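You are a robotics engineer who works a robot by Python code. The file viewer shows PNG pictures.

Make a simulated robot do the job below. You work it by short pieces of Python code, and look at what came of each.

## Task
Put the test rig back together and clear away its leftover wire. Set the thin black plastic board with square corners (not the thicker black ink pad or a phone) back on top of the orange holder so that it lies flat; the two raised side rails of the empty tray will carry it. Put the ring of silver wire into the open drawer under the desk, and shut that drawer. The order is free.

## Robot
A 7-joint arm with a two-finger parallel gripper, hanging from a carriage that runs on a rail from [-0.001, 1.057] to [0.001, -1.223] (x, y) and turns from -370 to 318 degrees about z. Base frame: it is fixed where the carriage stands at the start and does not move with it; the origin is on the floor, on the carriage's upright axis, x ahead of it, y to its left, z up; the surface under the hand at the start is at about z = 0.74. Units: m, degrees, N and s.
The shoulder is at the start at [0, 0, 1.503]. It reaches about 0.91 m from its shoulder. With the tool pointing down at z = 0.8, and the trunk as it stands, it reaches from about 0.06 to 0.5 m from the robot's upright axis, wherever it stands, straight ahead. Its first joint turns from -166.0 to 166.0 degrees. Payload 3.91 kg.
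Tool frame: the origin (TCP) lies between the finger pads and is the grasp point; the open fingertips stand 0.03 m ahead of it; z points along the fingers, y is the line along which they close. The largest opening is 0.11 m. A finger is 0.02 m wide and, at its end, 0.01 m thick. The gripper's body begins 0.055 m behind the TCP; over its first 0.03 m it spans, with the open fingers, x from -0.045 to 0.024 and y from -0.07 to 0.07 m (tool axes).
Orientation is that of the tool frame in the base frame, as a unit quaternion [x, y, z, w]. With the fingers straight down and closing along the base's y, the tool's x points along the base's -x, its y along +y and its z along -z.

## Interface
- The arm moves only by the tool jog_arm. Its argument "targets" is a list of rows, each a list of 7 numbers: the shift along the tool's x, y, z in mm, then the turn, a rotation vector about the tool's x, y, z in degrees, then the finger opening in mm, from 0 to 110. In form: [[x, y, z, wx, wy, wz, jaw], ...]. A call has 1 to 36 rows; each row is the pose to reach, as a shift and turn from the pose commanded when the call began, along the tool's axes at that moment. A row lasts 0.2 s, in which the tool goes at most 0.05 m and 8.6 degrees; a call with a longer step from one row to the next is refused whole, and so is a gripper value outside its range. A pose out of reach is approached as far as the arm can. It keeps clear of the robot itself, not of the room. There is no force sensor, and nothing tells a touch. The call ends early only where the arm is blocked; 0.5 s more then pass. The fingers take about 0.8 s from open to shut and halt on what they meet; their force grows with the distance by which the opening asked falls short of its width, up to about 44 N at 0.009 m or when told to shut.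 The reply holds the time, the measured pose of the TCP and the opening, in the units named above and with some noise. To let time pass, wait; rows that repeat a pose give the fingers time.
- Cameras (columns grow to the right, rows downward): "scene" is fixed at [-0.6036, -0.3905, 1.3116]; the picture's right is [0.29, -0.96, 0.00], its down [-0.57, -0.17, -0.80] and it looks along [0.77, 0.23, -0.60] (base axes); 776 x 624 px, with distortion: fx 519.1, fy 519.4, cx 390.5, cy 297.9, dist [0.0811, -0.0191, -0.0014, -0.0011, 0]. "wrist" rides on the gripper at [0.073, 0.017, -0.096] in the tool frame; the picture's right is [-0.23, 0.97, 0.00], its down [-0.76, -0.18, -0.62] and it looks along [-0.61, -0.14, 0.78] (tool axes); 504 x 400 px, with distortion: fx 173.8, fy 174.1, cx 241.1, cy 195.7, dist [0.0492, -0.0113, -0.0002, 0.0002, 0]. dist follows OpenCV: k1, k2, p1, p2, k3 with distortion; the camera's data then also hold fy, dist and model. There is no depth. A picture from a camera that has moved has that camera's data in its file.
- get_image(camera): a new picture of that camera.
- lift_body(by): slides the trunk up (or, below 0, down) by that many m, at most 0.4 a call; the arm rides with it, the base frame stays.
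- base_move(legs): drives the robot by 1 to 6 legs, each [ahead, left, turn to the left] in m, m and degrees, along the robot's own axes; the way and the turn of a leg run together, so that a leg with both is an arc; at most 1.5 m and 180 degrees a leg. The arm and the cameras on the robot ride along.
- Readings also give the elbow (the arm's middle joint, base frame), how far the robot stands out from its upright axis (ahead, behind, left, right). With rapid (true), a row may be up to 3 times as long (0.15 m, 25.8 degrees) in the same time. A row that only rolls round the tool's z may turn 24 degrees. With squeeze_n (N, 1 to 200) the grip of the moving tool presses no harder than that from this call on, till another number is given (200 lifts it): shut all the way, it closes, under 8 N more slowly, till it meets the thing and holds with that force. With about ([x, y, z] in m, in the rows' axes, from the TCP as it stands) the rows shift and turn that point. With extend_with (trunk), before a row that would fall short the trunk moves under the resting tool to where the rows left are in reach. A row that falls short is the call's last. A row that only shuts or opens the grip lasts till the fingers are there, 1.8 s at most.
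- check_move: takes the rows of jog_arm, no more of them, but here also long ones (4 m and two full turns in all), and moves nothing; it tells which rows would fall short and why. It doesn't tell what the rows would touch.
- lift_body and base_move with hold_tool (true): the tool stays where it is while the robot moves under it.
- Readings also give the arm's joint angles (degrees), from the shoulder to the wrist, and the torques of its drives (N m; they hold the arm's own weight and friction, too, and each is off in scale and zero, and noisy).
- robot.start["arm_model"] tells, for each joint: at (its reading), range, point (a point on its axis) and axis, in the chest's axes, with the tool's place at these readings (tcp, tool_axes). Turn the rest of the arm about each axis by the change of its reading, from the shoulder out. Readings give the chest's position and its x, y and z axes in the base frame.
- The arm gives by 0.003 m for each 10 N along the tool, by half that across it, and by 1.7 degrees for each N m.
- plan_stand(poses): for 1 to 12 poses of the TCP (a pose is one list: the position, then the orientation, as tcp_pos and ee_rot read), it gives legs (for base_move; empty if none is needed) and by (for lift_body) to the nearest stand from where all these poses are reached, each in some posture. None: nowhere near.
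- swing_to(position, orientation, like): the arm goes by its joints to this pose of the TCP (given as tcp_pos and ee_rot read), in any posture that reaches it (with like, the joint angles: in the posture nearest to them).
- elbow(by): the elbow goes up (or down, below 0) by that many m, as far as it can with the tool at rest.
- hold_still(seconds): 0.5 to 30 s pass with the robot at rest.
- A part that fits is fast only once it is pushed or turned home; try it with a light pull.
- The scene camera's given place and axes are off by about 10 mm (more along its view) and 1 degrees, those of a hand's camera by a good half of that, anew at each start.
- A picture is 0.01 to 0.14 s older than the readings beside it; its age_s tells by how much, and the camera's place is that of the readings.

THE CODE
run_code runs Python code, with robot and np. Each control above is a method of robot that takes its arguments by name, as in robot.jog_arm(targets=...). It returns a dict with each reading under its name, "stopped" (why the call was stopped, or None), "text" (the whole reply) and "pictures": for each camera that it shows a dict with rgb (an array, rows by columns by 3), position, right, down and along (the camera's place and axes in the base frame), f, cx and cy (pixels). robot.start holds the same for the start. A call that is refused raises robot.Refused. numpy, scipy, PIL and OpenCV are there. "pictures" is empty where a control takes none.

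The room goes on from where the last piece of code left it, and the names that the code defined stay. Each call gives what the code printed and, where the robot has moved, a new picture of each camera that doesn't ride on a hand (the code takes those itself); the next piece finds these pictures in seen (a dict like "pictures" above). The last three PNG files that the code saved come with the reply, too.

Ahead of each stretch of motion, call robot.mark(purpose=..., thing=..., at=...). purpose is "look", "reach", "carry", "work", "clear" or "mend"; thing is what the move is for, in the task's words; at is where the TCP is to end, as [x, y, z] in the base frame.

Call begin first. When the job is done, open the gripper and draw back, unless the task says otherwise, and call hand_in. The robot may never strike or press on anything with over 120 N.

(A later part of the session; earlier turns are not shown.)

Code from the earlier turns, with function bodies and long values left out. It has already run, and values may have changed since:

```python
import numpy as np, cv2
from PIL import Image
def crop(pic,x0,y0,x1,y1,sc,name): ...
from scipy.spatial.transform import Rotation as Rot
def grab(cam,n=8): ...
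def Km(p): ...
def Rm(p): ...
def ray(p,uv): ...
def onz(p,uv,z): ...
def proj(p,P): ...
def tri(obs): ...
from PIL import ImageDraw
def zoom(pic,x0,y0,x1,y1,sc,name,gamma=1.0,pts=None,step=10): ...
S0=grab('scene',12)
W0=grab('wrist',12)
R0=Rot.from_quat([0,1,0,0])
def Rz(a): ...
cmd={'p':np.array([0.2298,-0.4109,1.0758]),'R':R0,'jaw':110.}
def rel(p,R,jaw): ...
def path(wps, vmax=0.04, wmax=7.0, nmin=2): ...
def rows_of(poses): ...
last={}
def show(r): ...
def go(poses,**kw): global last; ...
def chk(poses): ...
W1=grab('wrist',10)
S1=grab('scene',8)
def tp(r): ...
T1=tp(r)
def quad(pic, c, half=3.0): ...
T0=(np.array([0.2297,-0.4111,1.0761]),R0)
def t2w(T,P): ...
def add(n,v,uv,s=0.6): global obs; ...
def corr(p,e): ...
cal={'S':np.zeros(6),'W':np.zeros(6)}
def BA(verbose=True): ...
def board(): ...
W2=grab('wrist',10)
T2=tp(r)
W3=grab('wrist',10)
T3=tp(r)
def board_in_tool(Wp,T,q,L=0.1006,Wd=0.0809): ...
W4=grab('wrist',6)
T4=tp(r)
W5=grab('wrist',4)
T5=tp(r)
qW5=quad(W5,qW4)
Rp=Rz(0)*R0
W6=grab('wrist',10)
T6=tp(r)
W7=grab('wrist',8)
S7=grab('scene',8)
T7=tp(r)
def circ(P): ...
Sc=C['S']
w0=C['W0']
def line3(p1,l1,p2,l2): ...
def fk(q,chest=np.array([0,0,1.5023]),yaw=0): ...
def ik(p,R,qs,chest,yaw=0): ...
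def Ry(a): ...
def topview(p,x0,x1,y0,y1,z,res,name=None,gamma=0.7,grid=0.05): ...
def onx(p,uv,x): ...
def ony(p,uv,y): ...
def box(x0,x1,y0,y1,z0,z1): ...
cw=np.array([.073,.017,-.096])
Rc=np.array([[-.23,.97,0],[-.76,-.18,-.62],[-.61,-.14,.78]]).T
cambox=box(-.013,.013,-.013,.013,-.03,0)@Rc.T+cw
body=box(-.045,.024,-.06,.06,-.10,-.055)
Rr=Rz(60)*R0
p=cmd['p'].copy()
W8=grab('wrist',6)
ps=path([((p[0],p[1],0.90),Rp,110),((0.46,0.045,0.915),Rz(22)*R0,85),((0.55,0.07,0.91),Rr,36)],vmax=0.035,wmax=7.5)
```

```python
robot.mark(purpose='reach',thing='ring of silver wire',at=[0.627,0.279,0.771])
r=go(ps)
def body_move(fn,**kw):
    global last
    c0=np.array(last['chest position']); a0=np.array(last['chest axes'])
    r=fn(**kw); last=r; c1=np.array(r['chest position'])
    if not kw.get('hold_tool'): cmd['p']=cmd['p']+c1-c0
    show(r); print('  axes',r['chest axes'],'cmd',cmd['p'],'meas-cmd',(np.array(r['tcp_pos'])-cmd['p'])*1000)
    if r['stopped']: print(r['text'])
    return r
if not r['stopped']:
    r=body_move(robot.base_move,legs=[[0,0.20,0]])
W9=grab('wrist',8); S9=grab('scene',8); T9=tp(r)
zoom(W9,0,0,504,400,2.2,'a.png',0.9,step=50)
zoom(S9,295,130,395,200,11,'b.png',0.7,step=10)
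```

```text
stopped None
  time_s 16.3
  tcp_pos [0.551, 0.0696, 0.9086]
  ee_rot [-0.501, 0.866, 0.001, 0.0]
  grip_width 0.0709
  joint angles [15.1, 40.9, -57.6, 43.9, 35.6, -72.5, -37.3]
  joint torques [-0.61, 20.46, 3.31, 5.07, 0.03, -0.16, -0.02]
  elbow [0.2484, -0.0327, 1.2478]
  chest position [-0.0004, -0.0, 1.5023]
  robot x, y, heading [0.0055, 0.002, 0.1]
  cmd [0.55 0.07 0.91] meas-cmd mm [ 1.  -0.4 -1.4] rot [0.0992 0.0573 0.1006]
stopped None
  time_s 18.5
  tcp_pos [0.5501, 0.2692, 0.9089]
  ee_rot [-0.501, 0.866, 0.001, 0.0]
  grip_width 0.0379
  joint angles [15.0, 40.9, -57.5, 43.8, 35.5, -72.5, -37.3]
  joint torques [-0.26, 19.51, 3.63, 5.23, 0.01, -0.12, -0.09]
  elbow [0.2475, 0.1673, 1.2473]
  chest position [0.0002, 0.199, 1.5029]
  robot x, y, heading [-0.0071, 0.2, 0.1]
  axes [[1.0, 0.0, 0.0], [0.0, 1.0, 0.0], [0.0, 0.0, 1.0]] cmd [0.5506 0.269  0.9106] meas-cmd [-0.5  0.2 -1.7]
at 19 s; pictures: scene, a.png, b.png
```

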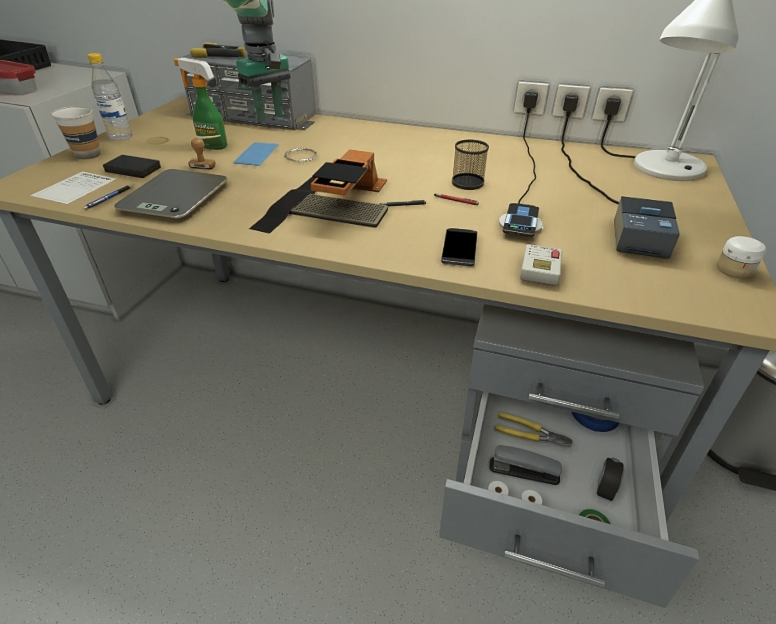

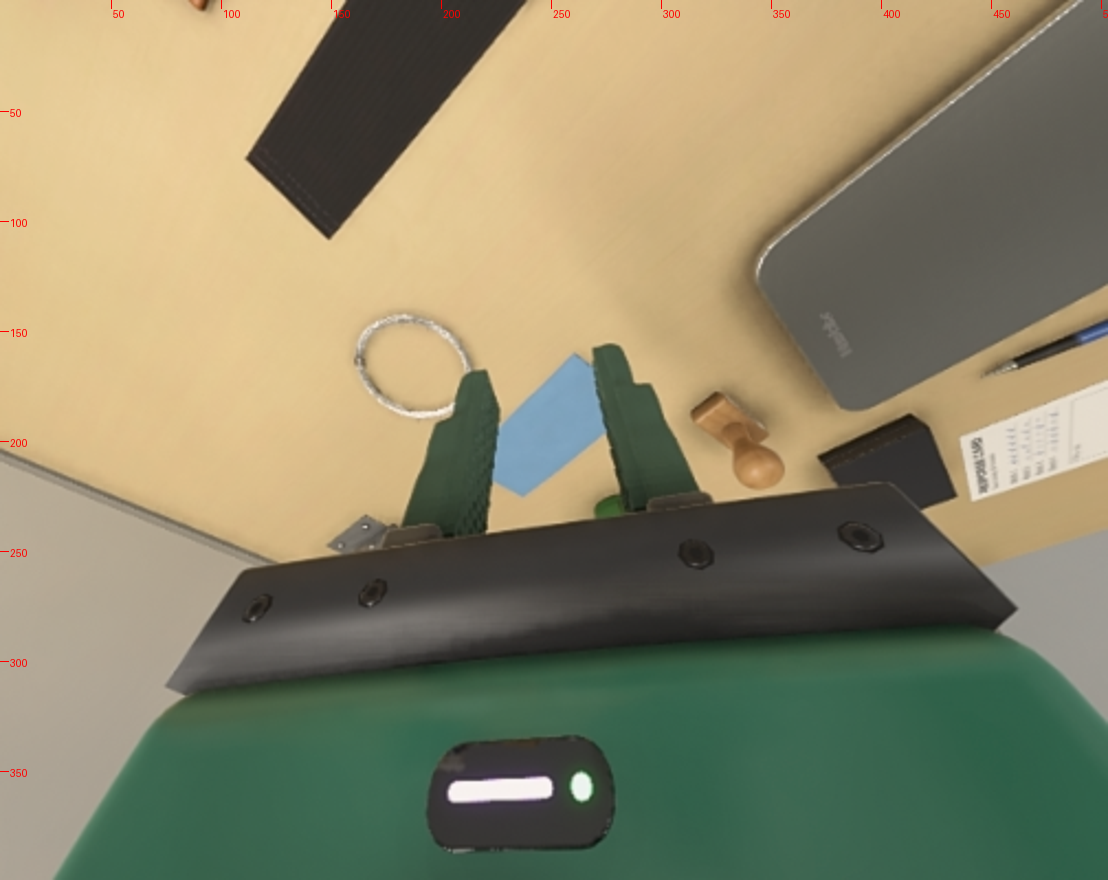

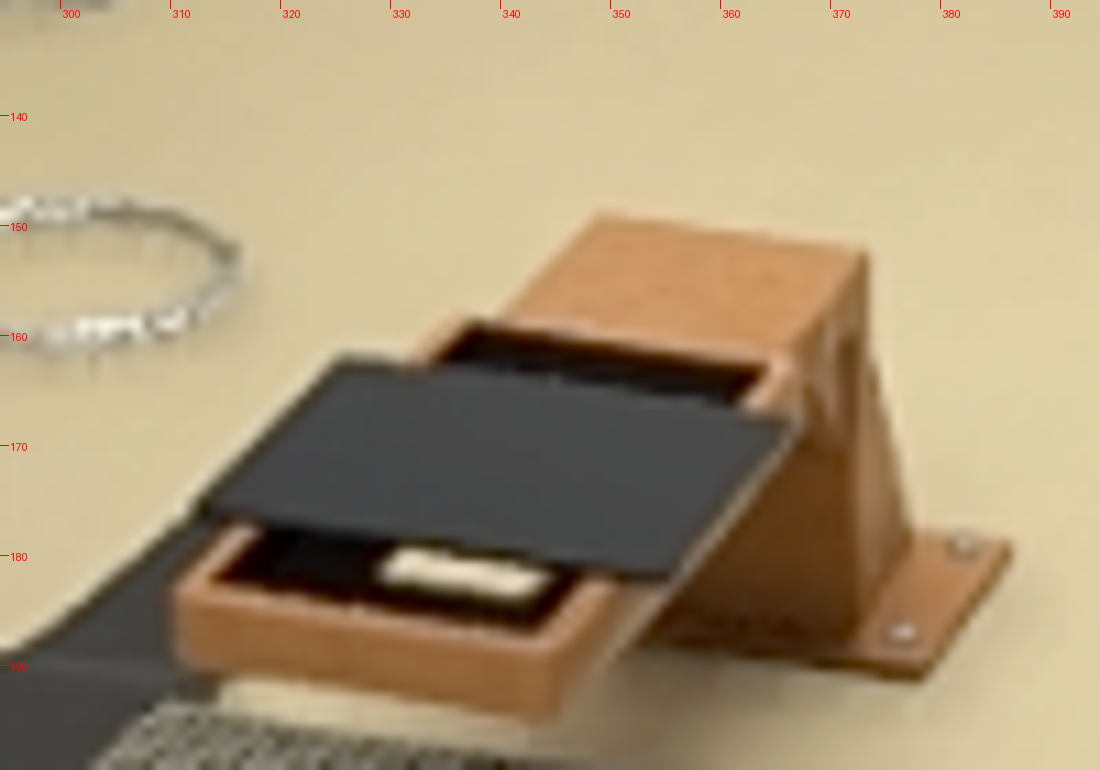

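```python
w=corr(W9,cal['W'])
topview(w,0.58,0.74,0.18,0.36,0.743,0.0002,'a.png',gamma=1,grid=0.02)
r=body_move(robot.lift_body,by=-0.26,hold_tool=True)
```

```text
stopped None
  time_s 23.1
  tcp_pos [0.5507, 0.2693, 0.9103]
  ee_rot [-0.501, 0.866, 0.0, 0.001]
  grip_width 0.0364
  joint angles [26.1, 47.1, -53.9, 84.4, 39.5, -111.3, -26.5]
  joint torques [-0.5, 19.44, 5.85, 5.02, 0.05, -0.01, -0.15]
  elbow [0.2616, 0.1061, 1.016]
  chest position [0.0003, 0.2003, 1.2432]
  robot x, y, heading [-0.0071, 0.2001, 0.1]
  axes [[1.0, 0.0, 0.0001], [0.0, 1.0, 0.0], [-0.0001, 0.0, 1.0]] cmd [0.5506 0.269  0.9106] meas-cmd [ 0.1  0.3 -0.3]
at 23 s; pictures: scene, a.png
```

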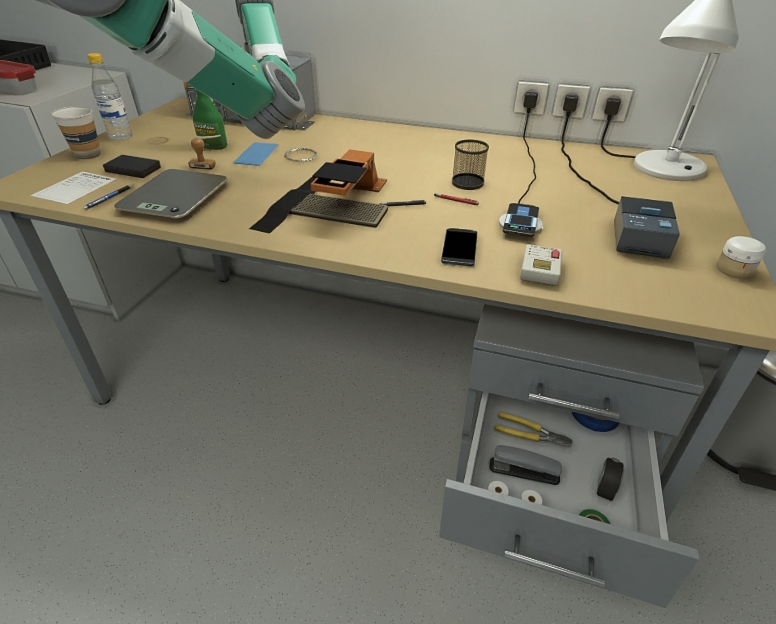

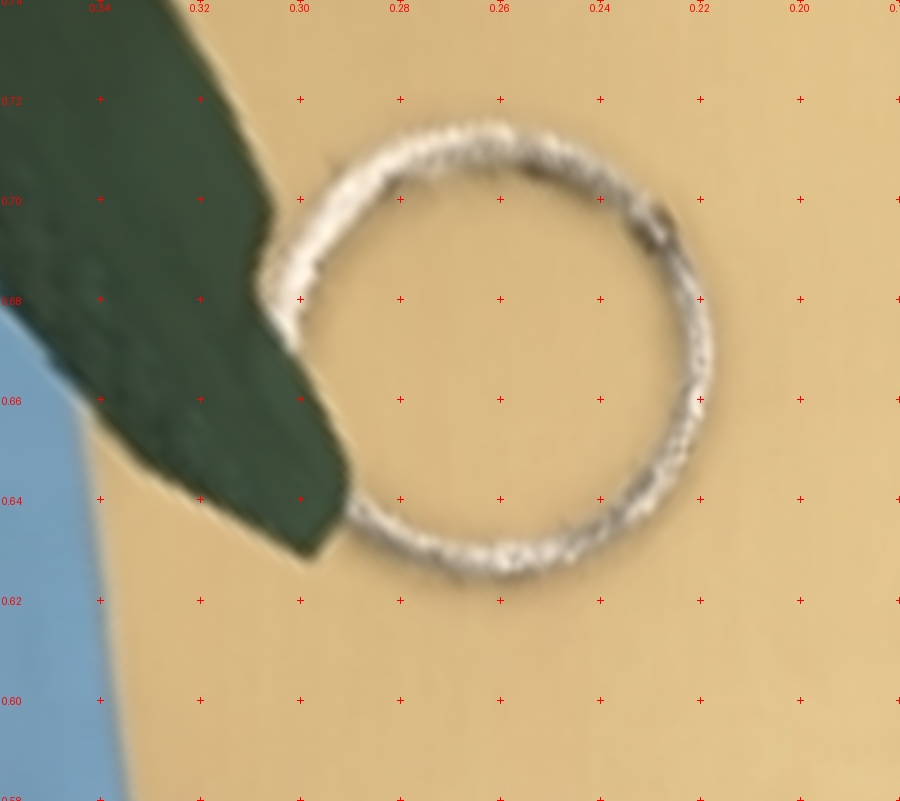

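```python
rc=np.array([0.670,0.261]); gp=rc+0.0415*np.array([np.cos(np.radians(150)),np.sin(np.radians(150))])
ps=path([((0.612,0.279,0.865),Rr,32),((gp[0],gp[1],0.80),Rr,30)],vmax=0.035)
c=chk(ps+[((gp[0],gp[1],0.771),Rr,30)])
if 'every row is in reach' in c['text']:
    r=go(ps)
    W10=grab('wrist',8); T10=tp(r); w=corr(W10,cal['W'])
    topview(w,0.58,0.74,0.18,0.36,0.743,0.0002,'a.png',gamma=1,grid=0.02)
    zoom(W10,130,90,330,250,5,'b.png',1,step=20,pts=proj(w,[[gp[0],gp[1],0.743]]))
```

```text
every row is in reach
stopped None
  time_s 25.0
  tcp_pos [0.6311, 0.284, 0.7984]
  ee_rot [-0.501, 0.866, 0.002, 0.002]
  grip_width 0.0305
  joint angles [9.1, 55.4, -50.5, 41.1, 39.9, -85.1, -38.7]
  joint torques [0.18, 24.27, 3.84, 5.14, -0.04, -0.11, -0.03]
  elbow [0.3073, 0.1813, 1.0603]
  chest position [0.0001, 0.2003, 1.2432]
  robot x, y, heading [-0.0071, 0.2001, 0.1]
  cmd [0.6341 0.2818 0.8   ] meas-cmd mm [-2.9599  2.25   -1.6   ] rot [ 0.3129 -0.0838  0.1006]
at 25 s; pictures: scene, a.png, b.png
```

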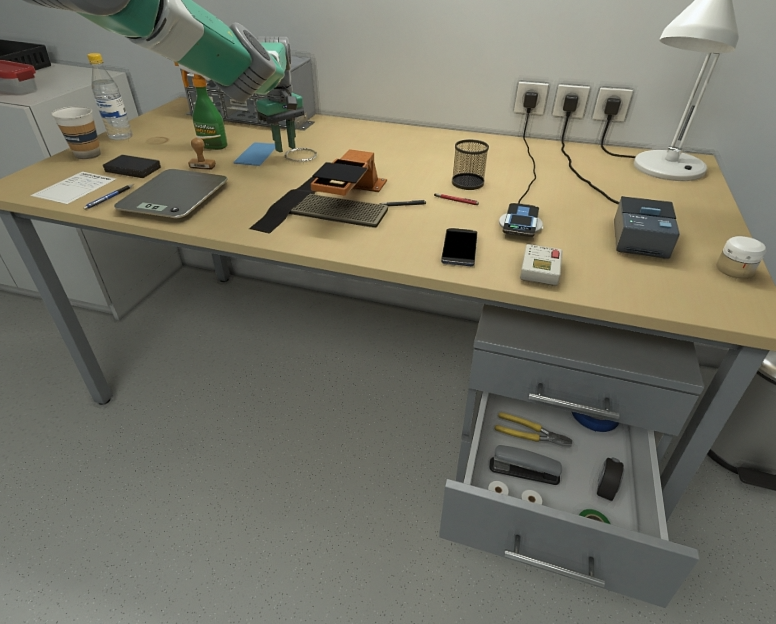

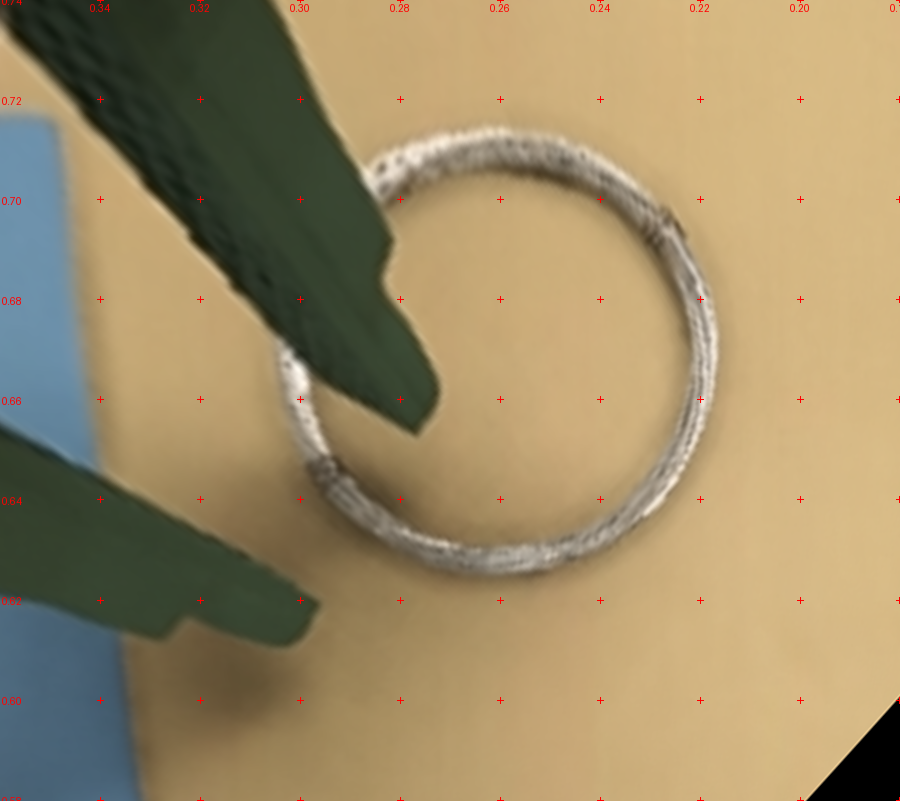

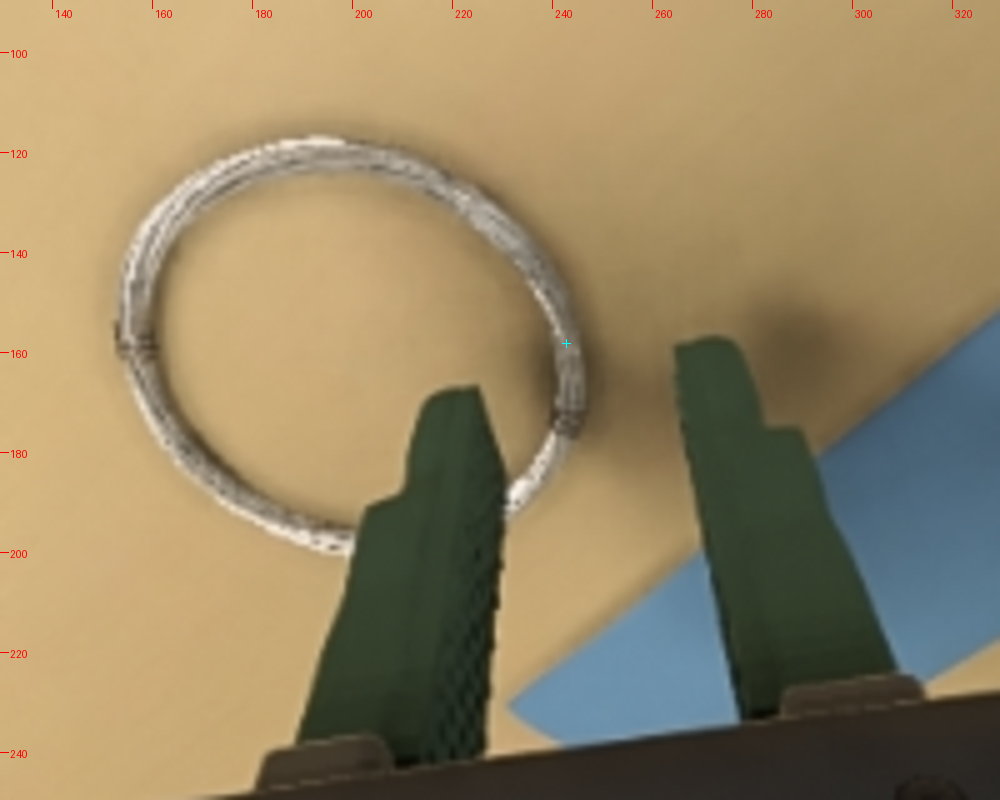

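```python
def tcp_from_cam(W): 
    R=Rot.from_matrix(Rm(W)@Rc_true.T); return W['position']-R.apply(cw_true),R
Rc_true=np.mean([T[1].inv().as_matrix()@Rm(W) for W,T in ((W0,T0),(W1,T1),(W2,T2),(W3,T3),(W6,T6),(W7,T7),(W9,T9))],0)
cw_true=np.mean([T[1].inv().apply(W['position']-T[0]) for W,T in ((W0,T0),(W1,T1),(W2,T2),(W3,T3),(W4,T4),(W5,T5),(W6,T6),(W7,T7),(W9,T9))],0)
print(cw_true,tcp_from_cam(W10)[0],tcp_from_cam(W10)[0]-cmd['p'])
off=tcp_from_cam(W10)[0]-cmd['p']
tgt=np.array([0.6331,0.2808,0.7705])-off*np.array([.6,.6,.7])
p0=cmd['p'].copy()
r=go([(p0+(tgt-p0)*t,Rr,j) for t,j in ((0.25,28),(0.6,26),(0.87,24),(1.0,22))]+[(tgt,Rr,0)],squeeze_n=25)
W11=grab('wrist',6); T11=tp(r)
zoom(W11,130,90,330,250,5,'b.png',1,step=20)
```

```text
[ 0.0735  0.0176 -0.0957] [0.6321 0.2838 0.7988] [-0.002   0.002  -0.0012]
stopped None
  time_s 27.3
  tcp_pos [0.6333, 0.2817, 0.7704]
  ee_rot [-0.501, 0.866, 0.002, 0.0]
  grip_width 0.0066
  joint angles [6.1, 56.1, -49.6, 32.9, 40.2, -79.8, -41.4]
  joint torques [-0.81, 24.9, 3.48, 4.91, 0.12, -0.1, -0.1]
  elbow [0.3092, 0.1965, 1.0653]
  chest position [0.0003, 0.2003, 1.2432]
  robot x, y, heading [-0.0071, 0.2001, 0.1]
  cmd [0.6343 0.2796 0.7713] meas-cmd mm [-0.9927  2.1179 -0.9193] rot [0.1984 0.1145 0.1006]
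at 27 s; pictures: scene, b.png
```

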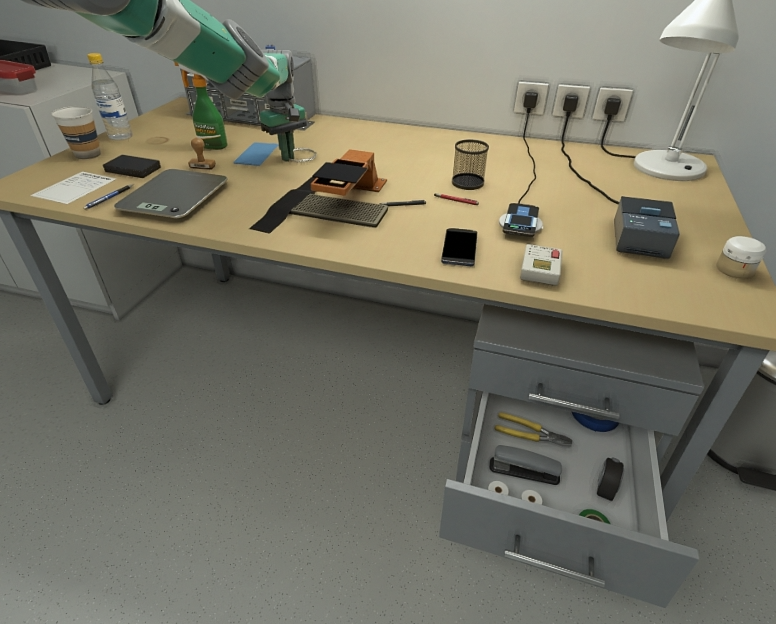

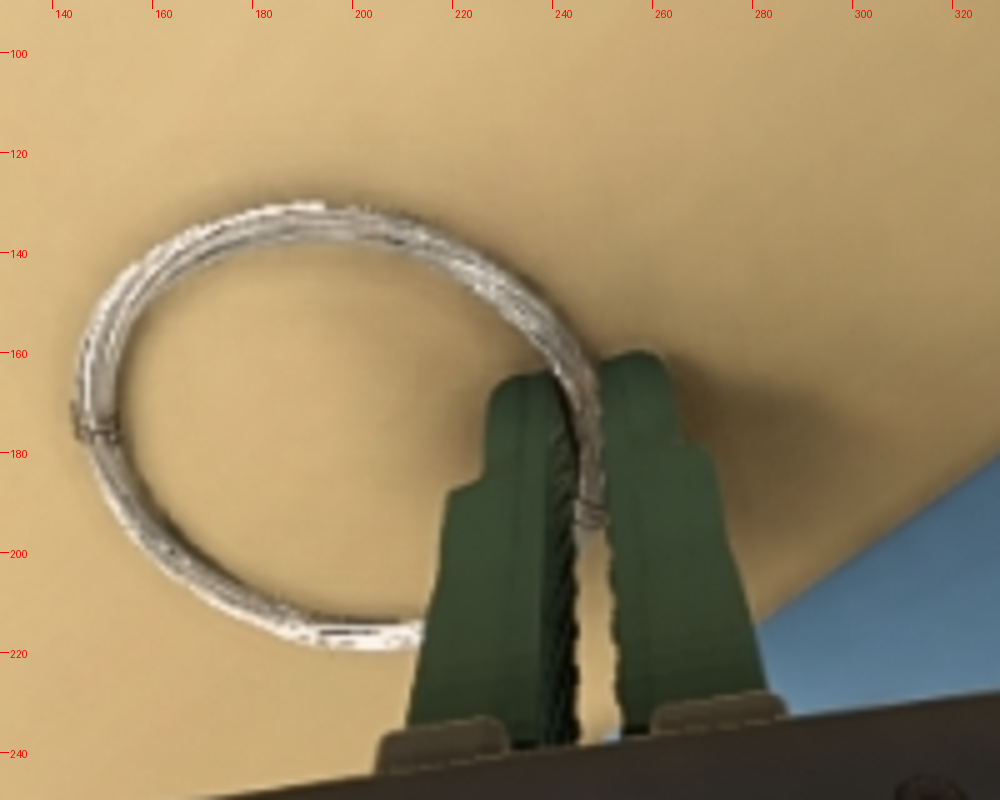

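```python
robot.mark(purpose='carry',thing='ring of silver wire',at=[0.093,-0.50,0.35])
p=cmd['p'].copy()
ps=path([((p[0]-0.003,p[1]-0.001,0.81),Rr,0),((0.60,0.262,0.885),Rz(55)*R0,0),((0.55,0.235,0.91),Rz(45)*R0,0)],vmax=0.035)
c=chk(ps)
if 'every row is in reach' in c['text']:
    r=go(ps)
    W12=grab('wrist',6); T12=tp(r)
    zoom(W12,130,90,330,250,5,'b.png',1,step=20)
```

```text
every row is in reach
stopped None
  time_s 29.4
  tcp_pos [0.5484, 0.2348, 0.9074]
  ee_rot [-0.383, 0.924, 0.0, 0.001]
  grip_width 0.0067
  joint angles [28.2, 44.5, -50.2, 85.3, 35.8, -112.8, -16.9]
  joint torques [-0.66, 20.0, 5.67, 5.34, 0.11, -0.18, -0.1]
  elbow [0.2474, 0.0977, 1.0082]
  chest position [0.0001, 0.1996, 1.2437]
  robot x, y, heading [-0.0071, 0.2002, 0.1]
  cmd [0.55  0.235 0.91 ] meas-cmd mm [-1.6 -0.2 -2.6] rot [ 0.0438 -0.1058  0.0282]
at 29 s; pictures: scene, b.png
```

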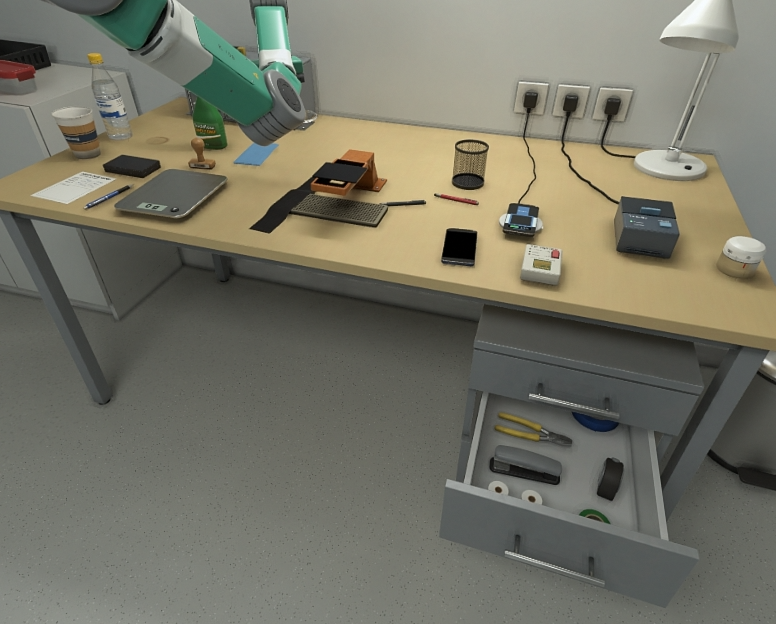

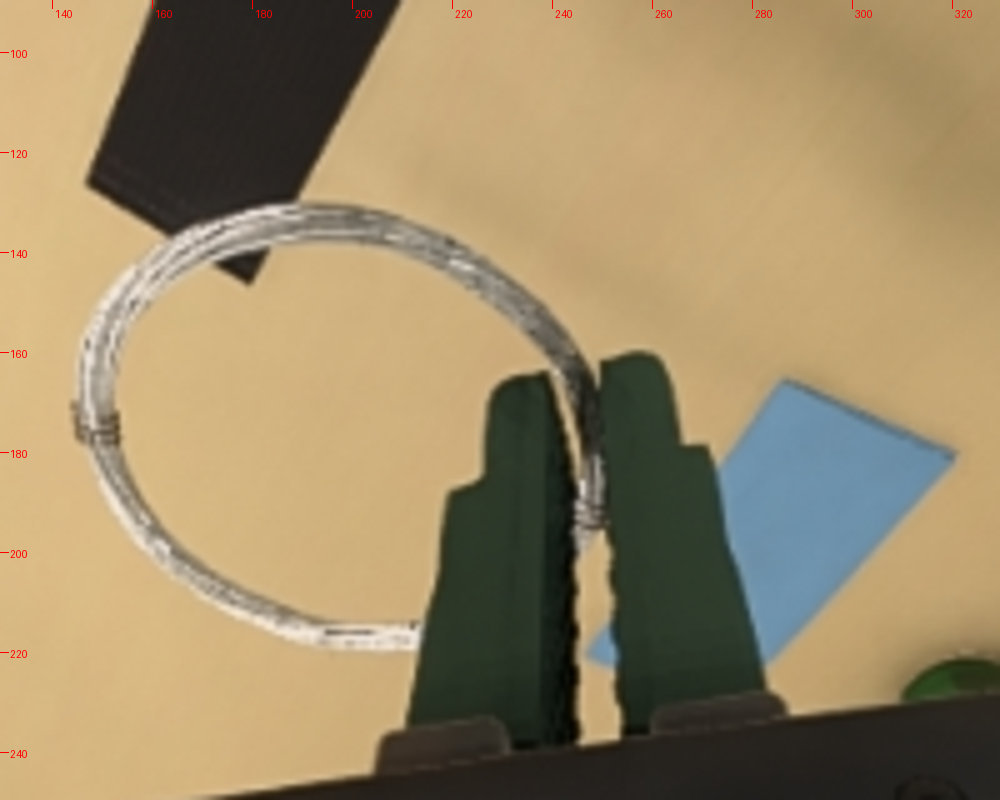

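```python
by=-0.18; dy=by-0.2
Rd=Rz(-12)*R0
sh=np.array([0,-dy,0])
wp=[((0.42,-0.36,0.895),Rz(20)*R0,0),((0.16,-0.51,0.85),Rz(-5)*R0,0),((0.075,-0.50,0.76),Rd,0),((0.07,-0.50,0.56),Rd,0)]
ps=path([(np.array(a)+sh,b,c) for a,b,c in wp],vmax=0.045)
print(len(ps)); chk(ps)
q=np.array(last['joint angles']); ch=np.array([0,by,1.2435])
for a,R,j in ps:
    q,e=ik(a-sh,R,q,ch); print((a-sh).round(3),q.round(0),round(e,1),fk(q,ch)[2][3].round(2))
ch=np.array([0,by,1.10])
def Rpush(th): return Ry(-th)*R0
for a,R in [((0.09,-0.5,0.347),Rd),((0.07,-0.5,0.50),Rd),((0.0,-0.52,0.53),Rpush(20)),((-0.10,-0.53,0.50),Rpush(50)),((-0.08,-0.53,0.42),Rpush(60)),((0.05,-0.53,0.42),Rpush(60)),((0.19,-0.53,0.42),Rpush(60))]:
    q,e=ik(np.array(a),R,q,ch); print(a,q.round(0),round(e,1),fk(q,ch)[2][3].round(2),fk(q,ch)[2][5].round(2))
print('desk edge',onz(Sc,[[330,261],[450,281],[600,308],[740,333]],0.74))
```

```text
22
every row is in reach
[ 0.546 -0.157  0.91 ] [  30.   44.  -50.   87.   36. -114.  -17.] 0.0 [ 0.24 -0.29  1.  ]
[ 0.534 -0.187  0.909] [  34.   42.  -51.   90.   35. -115.  -16.] 0.0 [ 0.23 -0.3   1.  ]
[ 0.515 -0.227  0.907] [  43.   42.  -56.   94.   38. -115.  -14.] 0.0 [ 0.21 -0.33  0.99]
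[ 0.493 -0.266  0.904] [  52.   42.  -60.   97.   40. -115.  -12.] 0.0 [ 0.18 -0.36  0.99]
[ 0.469 -0.303  0.901] [  60.   41.  -64.  101.   41. -115.  -10.] 0.0 [ 0.15 -0.38  0.99]
[ 0.441 -0.338  0.898] [  69.   41.  -68.  104.   42. -115.   -9.] 0.0 [ 0.12 -0.39  0.98]
[ 0.41  -0.37   0.894] [  77.   40.  -72.  108.   42. -115.   -8.] 0.0 [ 0.09 -0.4   0.98]
[ 0.377 -0.399  0.89 ] [  86.   39.  -75.  111.   42. -115.   -8.] 0.0 [ 0.05 -0.41  0.97]
[ 0.342 -0.426  0.886] [  95.   39.  -78.  113.   42. -115.   -9.] 0.0 [ 0.02 -0.41  0.97]
[ 0.305 -0.452  0.881] [ 104.   38.  -81.  115.   42. -115.  -11.] 0.0 [-0.02 -0.4   0.97]
[ 0.267 -0.475  0.876] [ 112.   37.  -84.  117.   41. -115.  -14.] 0.0 [-0.05 -0.39  0.96]
[ 0.228 -0.494  0.868] [ 121.   36.  -87.  118.   40. -114.  -17.] 0.0 [-0.08 -0.38  0.96]
[ 0.186 -0.507  0.858] [ 131.   36.  -91.  120.   40. -113.  -19.] 0.0 [-0.11 -0.36  0.96]
[ 0.145 -0.509  0.843] [ 142.   36.  -97.  121.   39. -111.  -21.] 0.0 [-0.14 -0.34  0.95]
[ 0.109 -0.505  0.816] [ 152.   38. -105.  121.   38. -106.  -22.] 0.0 [-0.17 -0.31  0.96]
[ 0.082 -0.501  0.782] [ 160.   39. -112.  119.   36. -100.  -23.] 0.0 [-0.19 -0.29  0.96]
[ 0.074 -0.5    0.738] [ 162.   39. -117.  114.   34.  -93.  -25.] 0.0 [-0.19 -0.28  0.96]
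[ 0.072 -0.5    0.694] [ 162.   38. -120.  107.   32.  -86.  -26.] 0.0 [-0.18 -0.27  0.95]
[ 0.071 -0.5    0.649] [ 161.   36. -122.  100.   31.  -80.  -28.] 0.0 [-0.17 -0.27  0.94]
[ 0.07  -0.5    0.605] [ 160.   34. -122.   91.   29.  -74.  -30.] 0.0 [-0.16 -0.27  0.94]
[ 0.07  -0.5    0.573] [ 158.   31. -121.   84.   29.  -69.  -31.] 0.0 [-0.14 -0.27  0.93]
[ 0.07 -0.5   0.56] [ 157.   30. -120.   81.   28.  -67.  -32.] 0.0 [-0.14 -0.28  0.93]
(0.09, -0.5, 0.347) [ 140.   25. -109.   61.   28.  -56.  -34.] 0.0 [-0.08 -0.3   0.77] [ 0.09 -0.5   0.55]
(0.07, -0.5, 0.5) [ 158.   39. -123.   99.   33.  -77.  -24.] 0.0 [-0.18 -0.29  0.81] [ 0.07 -0.5   0.7 ]
(0.0, -0.52, 0.53) [ 164.   57. -127.   99.   65.  -52.  -54.] 0.0 [-0.27 -0.29  0.89] [-0.07 -0.52  0.72]
(-0.1, -0.53, 0.5) [ 164.   55. -125.   62.  130.  -58. -122.] 0.0 [-0.26 -0.29  0.88] [-0.26 -0.53  0.63]
(-0.08, -0.53, 0.42) [ 135.   39. -114.   12.  150.  -76. -148.] 12.0 [-0.13 -0.35  0.81] [-0.25 -0.52  0.54]
(0.05, -0.53, 0.42) [ 140.   38. -120.   37.  148.  -58. -138.] 0.0 [-0.14 -0.34  0.81] [-0.13 -0.53  0.52]
(0.19, -0.53, 0.42) [ 129.   35. -116.   45.  148.  -43. -131.] 0.0 [-0.09 -0.35  0.8 ] [ 0.01 -0.53  0.52]
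desk edge [[ 0.1962 -0.0212  0.74  ]
 [ 0.2015 -0.2638  0.74  ]
 [ 0.2002 -0.5316  0.74  ]
 [ 0.1989 -0.7442  0.74  ]]
at 29 s; pictures: scene
```

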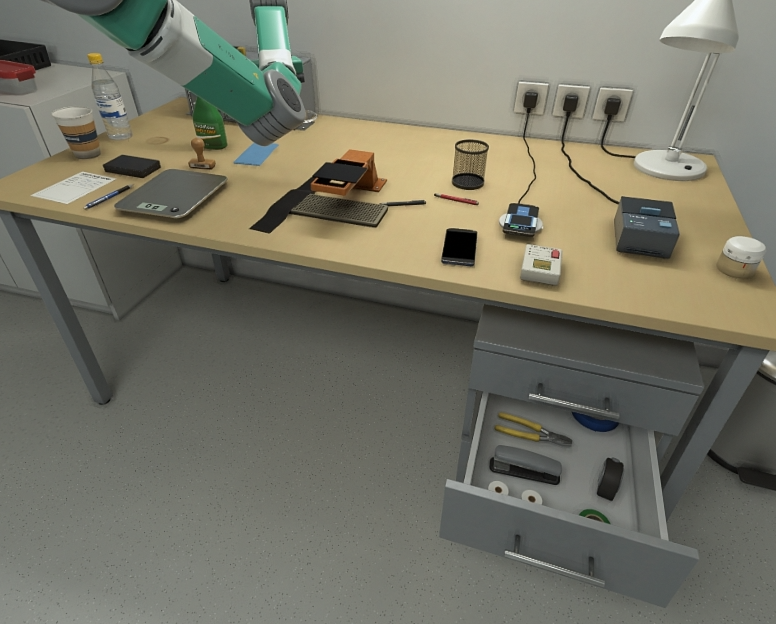

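```python
by=-0.22; yaw=-30
c0=np.array([0,0.2,0]); c1=np.array([0,by,0])
def to_now(a,R): return (Rz(-yaw).apply(np.array(a)-c1)+c0, Rz(-yaw)*R)
print('hand after',Rz(yaw).apply(cmd['p']-c0)+c1)
wp=[((0.30,-0.495,0.875),Rz(3)*R0,0),((0.125,-0.50,0.825),Rz(-8)*R0,0),((0.072,-0.50,0.74),Rd,0),((0.07,-0.50,0.56),Rd,0)]
ps=path([(*to_now(a,b),c) for a,b,c in wp],vmax=0.045)
print(len(ps)); chk(ps)
q=np.array(last['joint angles']); ch=np.array([0,by,1.2435])
for a,R,j in ps:
    aw=Rz(yaw).apply(a-c0)+c1; q,e=ik(aw,Rz(yaw)*R,q,ch,yaw); print(aw.round(3),q.round(0),round(e,1),fk(q,ch,yaw)[2][3].round(2))
ch=np.array([0,by,1.09])
for a,R in [((0.09,-0.5,0.347),Rd),((0.07,-0.5,0.50),Rd),((0.0,-0.52,0.53),Rpush(20)),((-0.10,-0.53,0.50),Rpush(50)),((-0.08,-0.53,0.42),Rpush(55)),((0.05,-0.53,0.42),Rpush(55)),((0.19,-0.53,0.42),Rpush(55))]:
    q,e=ik(np.array(a),R,q,ch,yaw); print(a,q.round(0),round(e,1),fk(q,ch,yaw)[2][3].round(2),fk(q,ch,yaw)[2][5].round(2))
```

```text
hand after [ 0.4938 -0.4647  0.91  ]
17
every row is in reach
[ 0.481 -0.467  0.908] [  30.   43.  -50.   88.   35. -114.  -17.] 0.0 [ 0.16 -0.43  1.  ]
[ 0.451 -0.474  0.904] [  37.   41.  -55.   93.   37. -115.  -15.] 0.0 [ 0.13 -0.44  0.99]
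[ 0.408 -0.481  0.897] [  48.   40.  -64.  101.   40. -115.  -11.] 0.0 [ 0.08 -0.45  0.98]
[ 0.365 -0.488  0.889] [  58.   39.  -71.  107.   41. -115.   -9.] 0.0 [ 0.04 -0.45  0.97]
[ 0.321 -0.493  0.88 ] [  69.   37.  -78.  113.   41. -115.   -9.] 0.0 [ 0.   -0.44  0.96]
[ 0.278 -0.497  0.87 ] [  81.   35.  -85.  118.   40. -115.   -9.] 0.0 [-0.04 -0.43  0.96]
[ 0.235 -0.499  0.862] [  93.   35.  -92.  122.   39. -115.  -11.] 0.0 [-0.08 -0.41  0.95]
[ 0.192 -0.5    0.851] [ 106.   36. -101.  126.   39. -113.  -12.] 0.0 [-0.12 -0.39  0.95]
[ 0.149 -0.5    0.838] [ 117.   39. -108.  128.   39. -109.  -13.] 0.0 [-0.16 -0.37  0.96]
[ 0.112 -0.5    0.814] [ 126.   42. -115.  128.   39. -103.  -14.] 0.0 [-0.19 -0.34  0.97]
[ 0.085 -0.5    0.779] [ 132.   44. -121.  125.   37.  -96.  -16.] 0.0 [-0.21 -0.32  0.98]
[ 0.072 -0.5    0.737] [ 134.   45. -126.  120.   35.  -90.  -17.] 0.0 [-0.22 -0.31  0.98]
[ 0.071 -0.5    0.693] [ 134.   43. -129.  113.   33.  -83.  -19.] 0.0 [-0.21 -0.31  0.97]
[ 0.07  -0.5    0.649] [ 133.   41. -131.  105.   31.  -78.  -20.] 0.0 [-0.2  -0.31  0.96]
[ 0.07  -0.5    0.604] [ 132.   38. -131.   97.   29.  -72.  -22.] 0.0 [-0.18 -0.31  0.95]
[ 0.07  -0.5    0.573] [ 131.   36. -131.   90.   29.  -67.  -23.] 0.0 [-0.17 -0.31  0.94]
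[ 0.07 -0.5   0.56] [ 130.   35. -131.   87.   28.  -66.  -24.] 0.0 [-0.16 -0.31  0.94]
(0.09, -0.5, 0.347) [ 122.   27. -125.   71.   26.  -58.  -27.] 0.0 [-0.11 -0.31  0.76] [ 0.09 -0.5   0.55]
(0.07, -0.5, 0.5) [ 133.   42. -130.  106.   31.  -78.  -19.] 0.0 [-0.2  -0.31  0.81] [ 0.07 -0.5   0.7 ]
(0.0, -0.52, 0.53) [ 147.   52. -129.  106.   57.  -60.  -55.] 0.0 [-0.26 -0.27  0.85] [-0.07 -0.52  0.72]
(-0.1, -0.53, 0.5) [ 156.   39. -109.   72.   93.  -76. -112.] 0.0 [-0.22 -0.23  0.81] [-0.26 -0.53  0.63]
(-0.08, -0.53, 0.42) [ 136.   33.  -97.   42.  102.  -75. -131.] 0.0 [-0.17 -0.3   0.79] [-0.25 -0.53  0.54]
(0.05, -0.53, 0.42) [ 144.   27. -111.   60.   96.  -63. -117.] 0.0 [-0.14 -0.27  0.77] [-0.12 -0.53  0.54]
(0.19, -0.53, 0.42) [ 136.   18. -112.   64.   87.  -53. -106.] 0.0 [-0.09 -0.28  0.75] [ 0.02 -0.53  0.54]
at 29 s; pictures: scene
```

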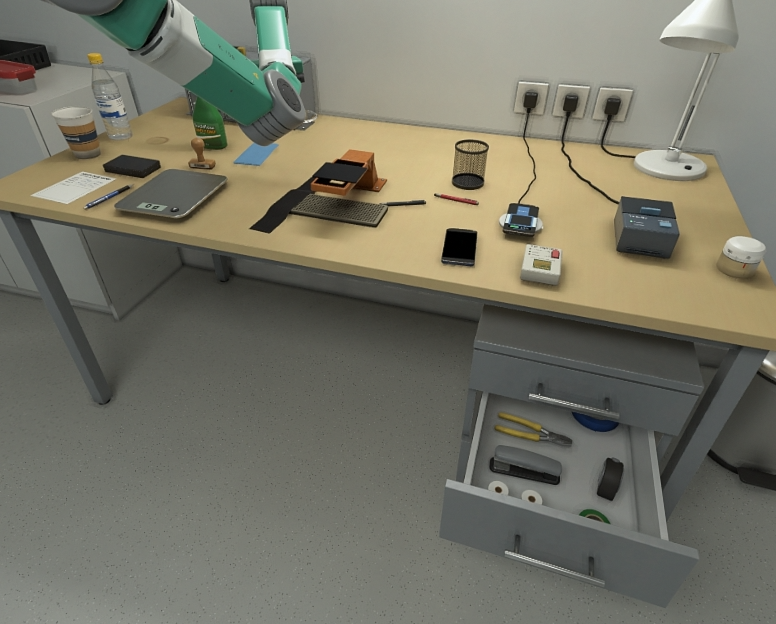

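```python
c0=np.array(last['chest position']); A0=np.array(last['chest axes'])
r=robot.base_move(legs=[[0.110,-0.4105,-30]]); last=r; show(r); print(r['chest axes'])
c1=np.array(r['chest position']); A1=np.array(r['chest axes'])
yaw=np.degrees(np.arctan2(A1[0][1],A1[0][0])); print('yaw',yaw)
cmd['p']=Rz(yaw).apply(cmd['p']-c0)+c1; cmd['R']=Rz(yaw)*cmd['R']
print(cmd['p'],(np.array(r['tcp_pos'])-cmd['p'])*1000,(Rot.from_quat(r['ee_rot'])*cmd['R'].inv()).as_rotvec(degrees=True))
W13=grab('wrist',6); T13=tp(r)
zoom(W13,0,0,504,400,2.2,'a.png',0.9,step=50)
```

```text
stopped None
  time_s 32.2
  tcp_pos [0.4941, -0.4638, 0.9088]
  ee_rot [-0.129, 0.992, 0.001, -0.001]
  grip_width 0.0067
  joint angles [28.1, 44.6, -50.2, 85.2, 35.9, -112.8, -16.9]
  joint torques [-0.15, 20.1, 5.22, 5.47, 0.08, -0.15, -0.09]
  elbow [0.1609, -0.4301, 1.0072]
  chest position [0.0009, -0.2178, 1.2442]
  robot x, y, heading [-0.0011, -0.2145, -30.3]
[[0.8643, -0.503, 0.0002], [0.503, 0.8643, 0.0001], [-0.0002, 0.0, 1.0]]
yaw -30.198286046118266
[ 0.494  -0.4638  0.9105] [ 0.121   0.0006 -1.7   ] [0.0988 0.1284 0.0167]
at 32 s; pictures: scene, a.png
```

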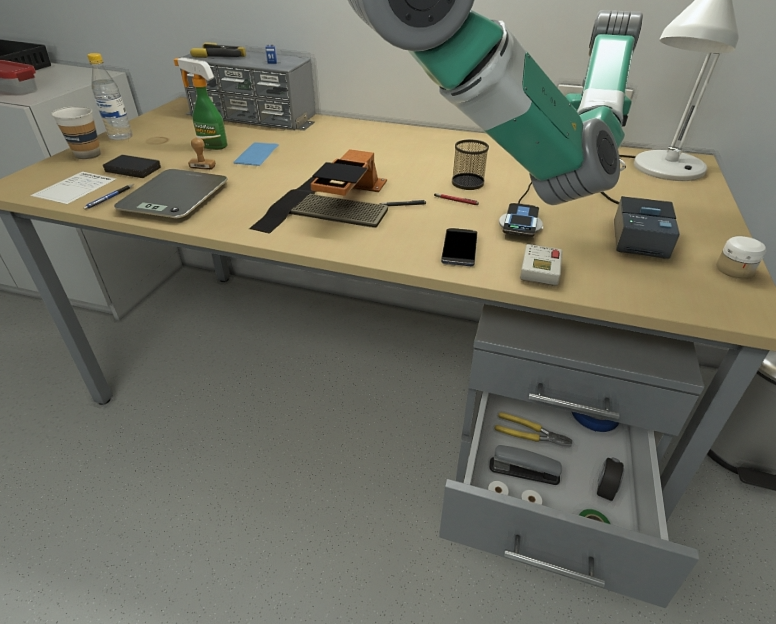

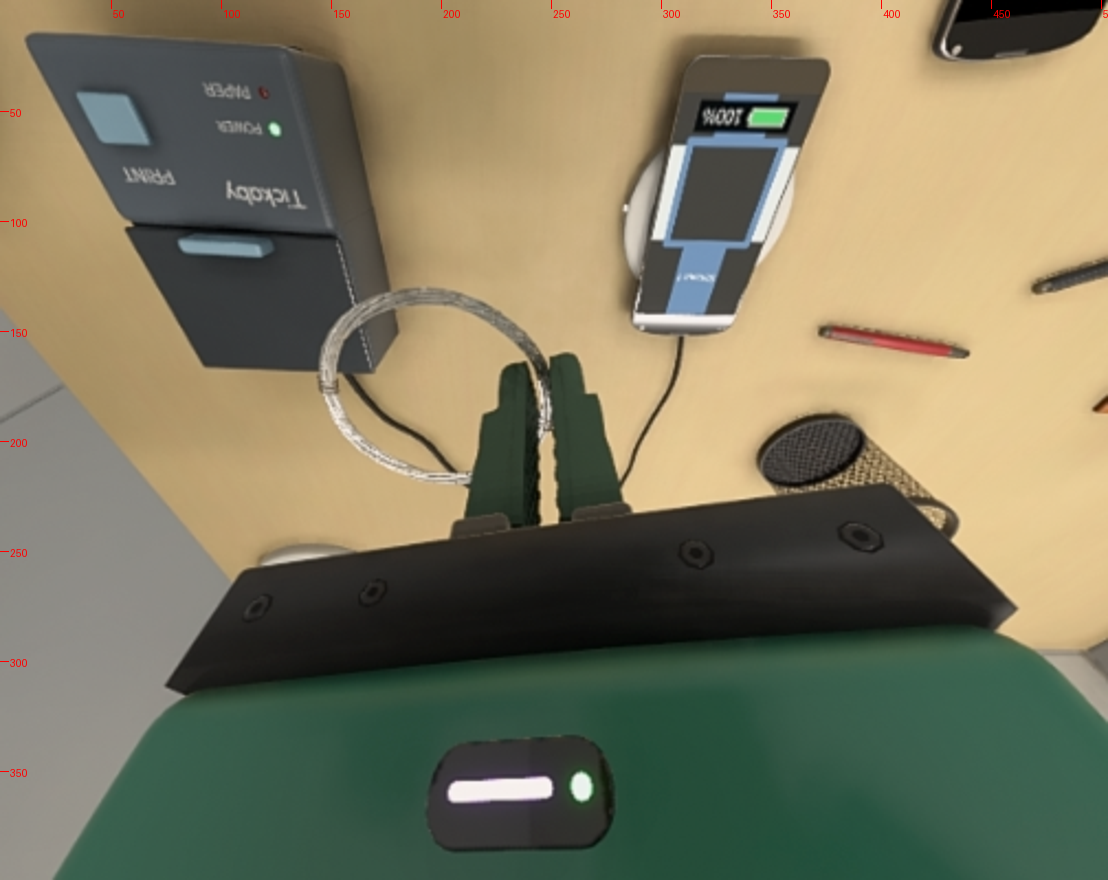

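```python
wp=[((0.30,-0.495,0.875),Rz(3)*R0,0),((0.125,-0.50,0.828),Rz(-8)*R0,0),((0.076,-0.50,0.745),Rd,0),((0.075,-0.50,0.58),Rd,0)]
ps=path(wp,vmax=0.042)
c=chk(ps)
if 'every row is in reach' in c['text']:
    r=go(ps)
    W14=grab('wrist',8); S14=grab('scene',6); T14=tp(r); w=corr(W14,cal['W'])
    zoom(W14,0,0,504,400,2.2,'a.png',0.8,step=50)
    topview(w,-0.05,0.30,-0.74,-0.33,0.315,0.0004,'b.png')
```

```text
every row is in reach
stopped None
  time_s 36.2
  tcp_pos [0.0738, -0.4994, 0.5788]
  ee_rot [0.102, 0.995, 0.002, 0.0]
  grip_width 0.0067
  joint angles [116.8, 45.5, -133.7, 90.7, 36.5, -61.1, -11.1]
  joint torques [0.16, 10.31, 5.13, 4.77, 0.0, -0.06, -0.04]
  elbow [-0.1811, -0.3699, 0.9758]
  chest position [0.0007, -0.2183, 1.2439]
  robot x, y, heading [-0.0011, -0.215, -30.3]
  cmd [ 0.075 -0.5    0.58 ] meas-cmd mm [-1.2  0.6 -1.2] rot [ 0.2279 -0.024   0.2938]
at 36 s; pictures: scene, a.png, b.png
```

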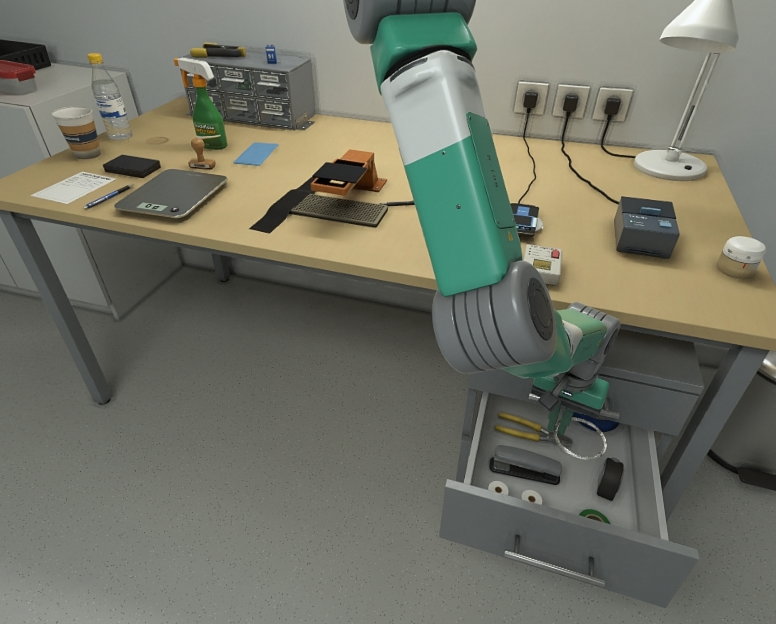

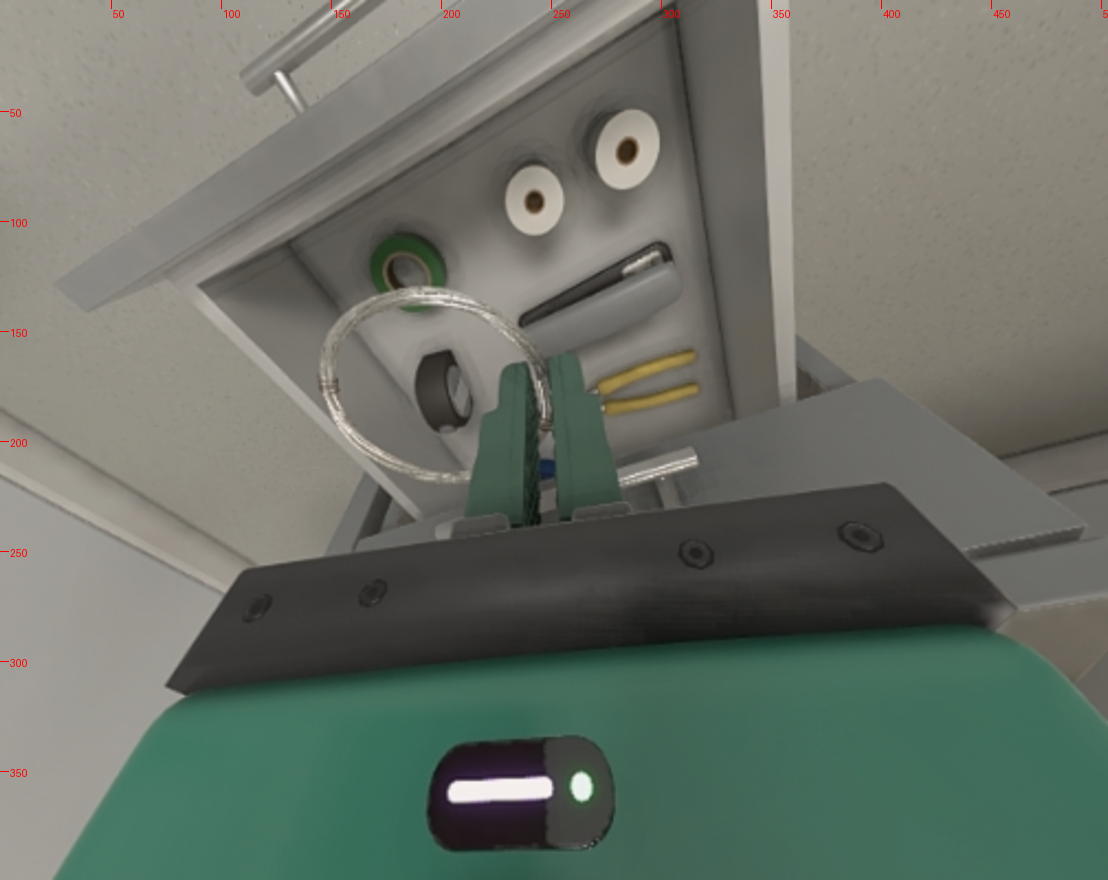

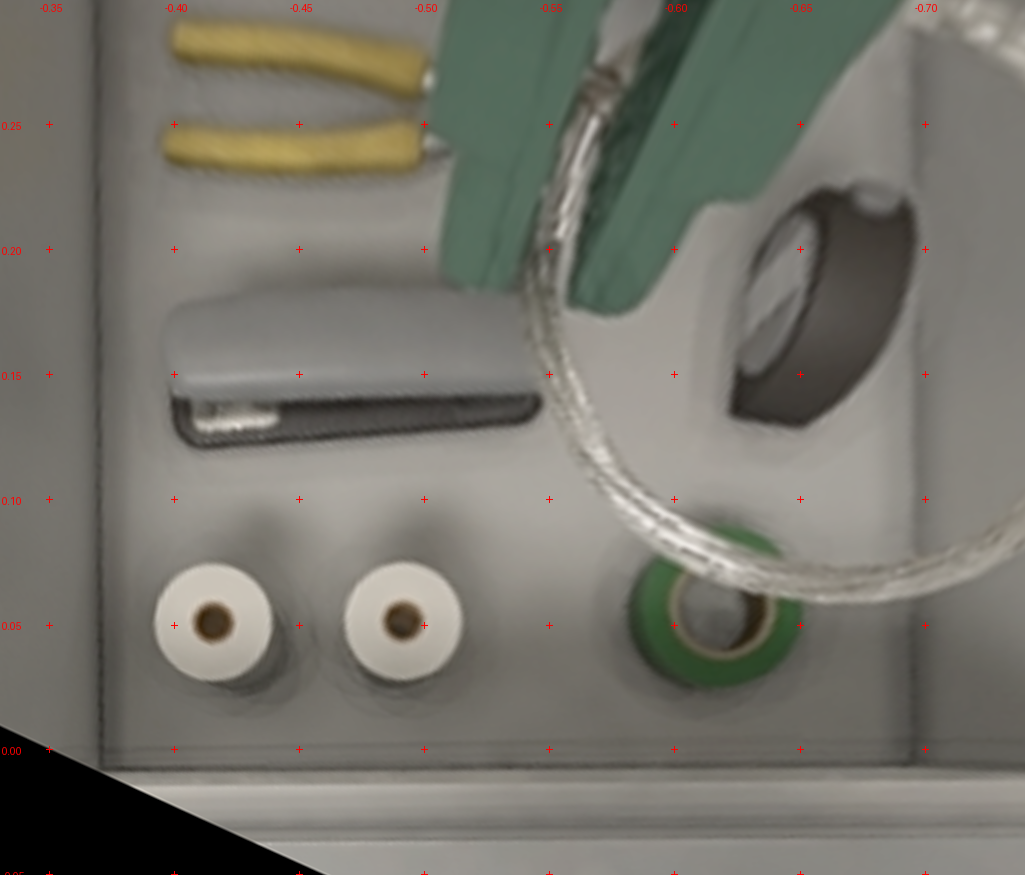

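```python
zoom(W14,15,0,215,170,5.5,'a.png',0.7)
zoom(W14,210,0,410,230,4.6,'b.png',0.7)
zoom(S0,430,465,710,615,4,'c.png',0.6,step=10)
```

```text
at 36 s; pictures: a.png, b.png, c.png
```

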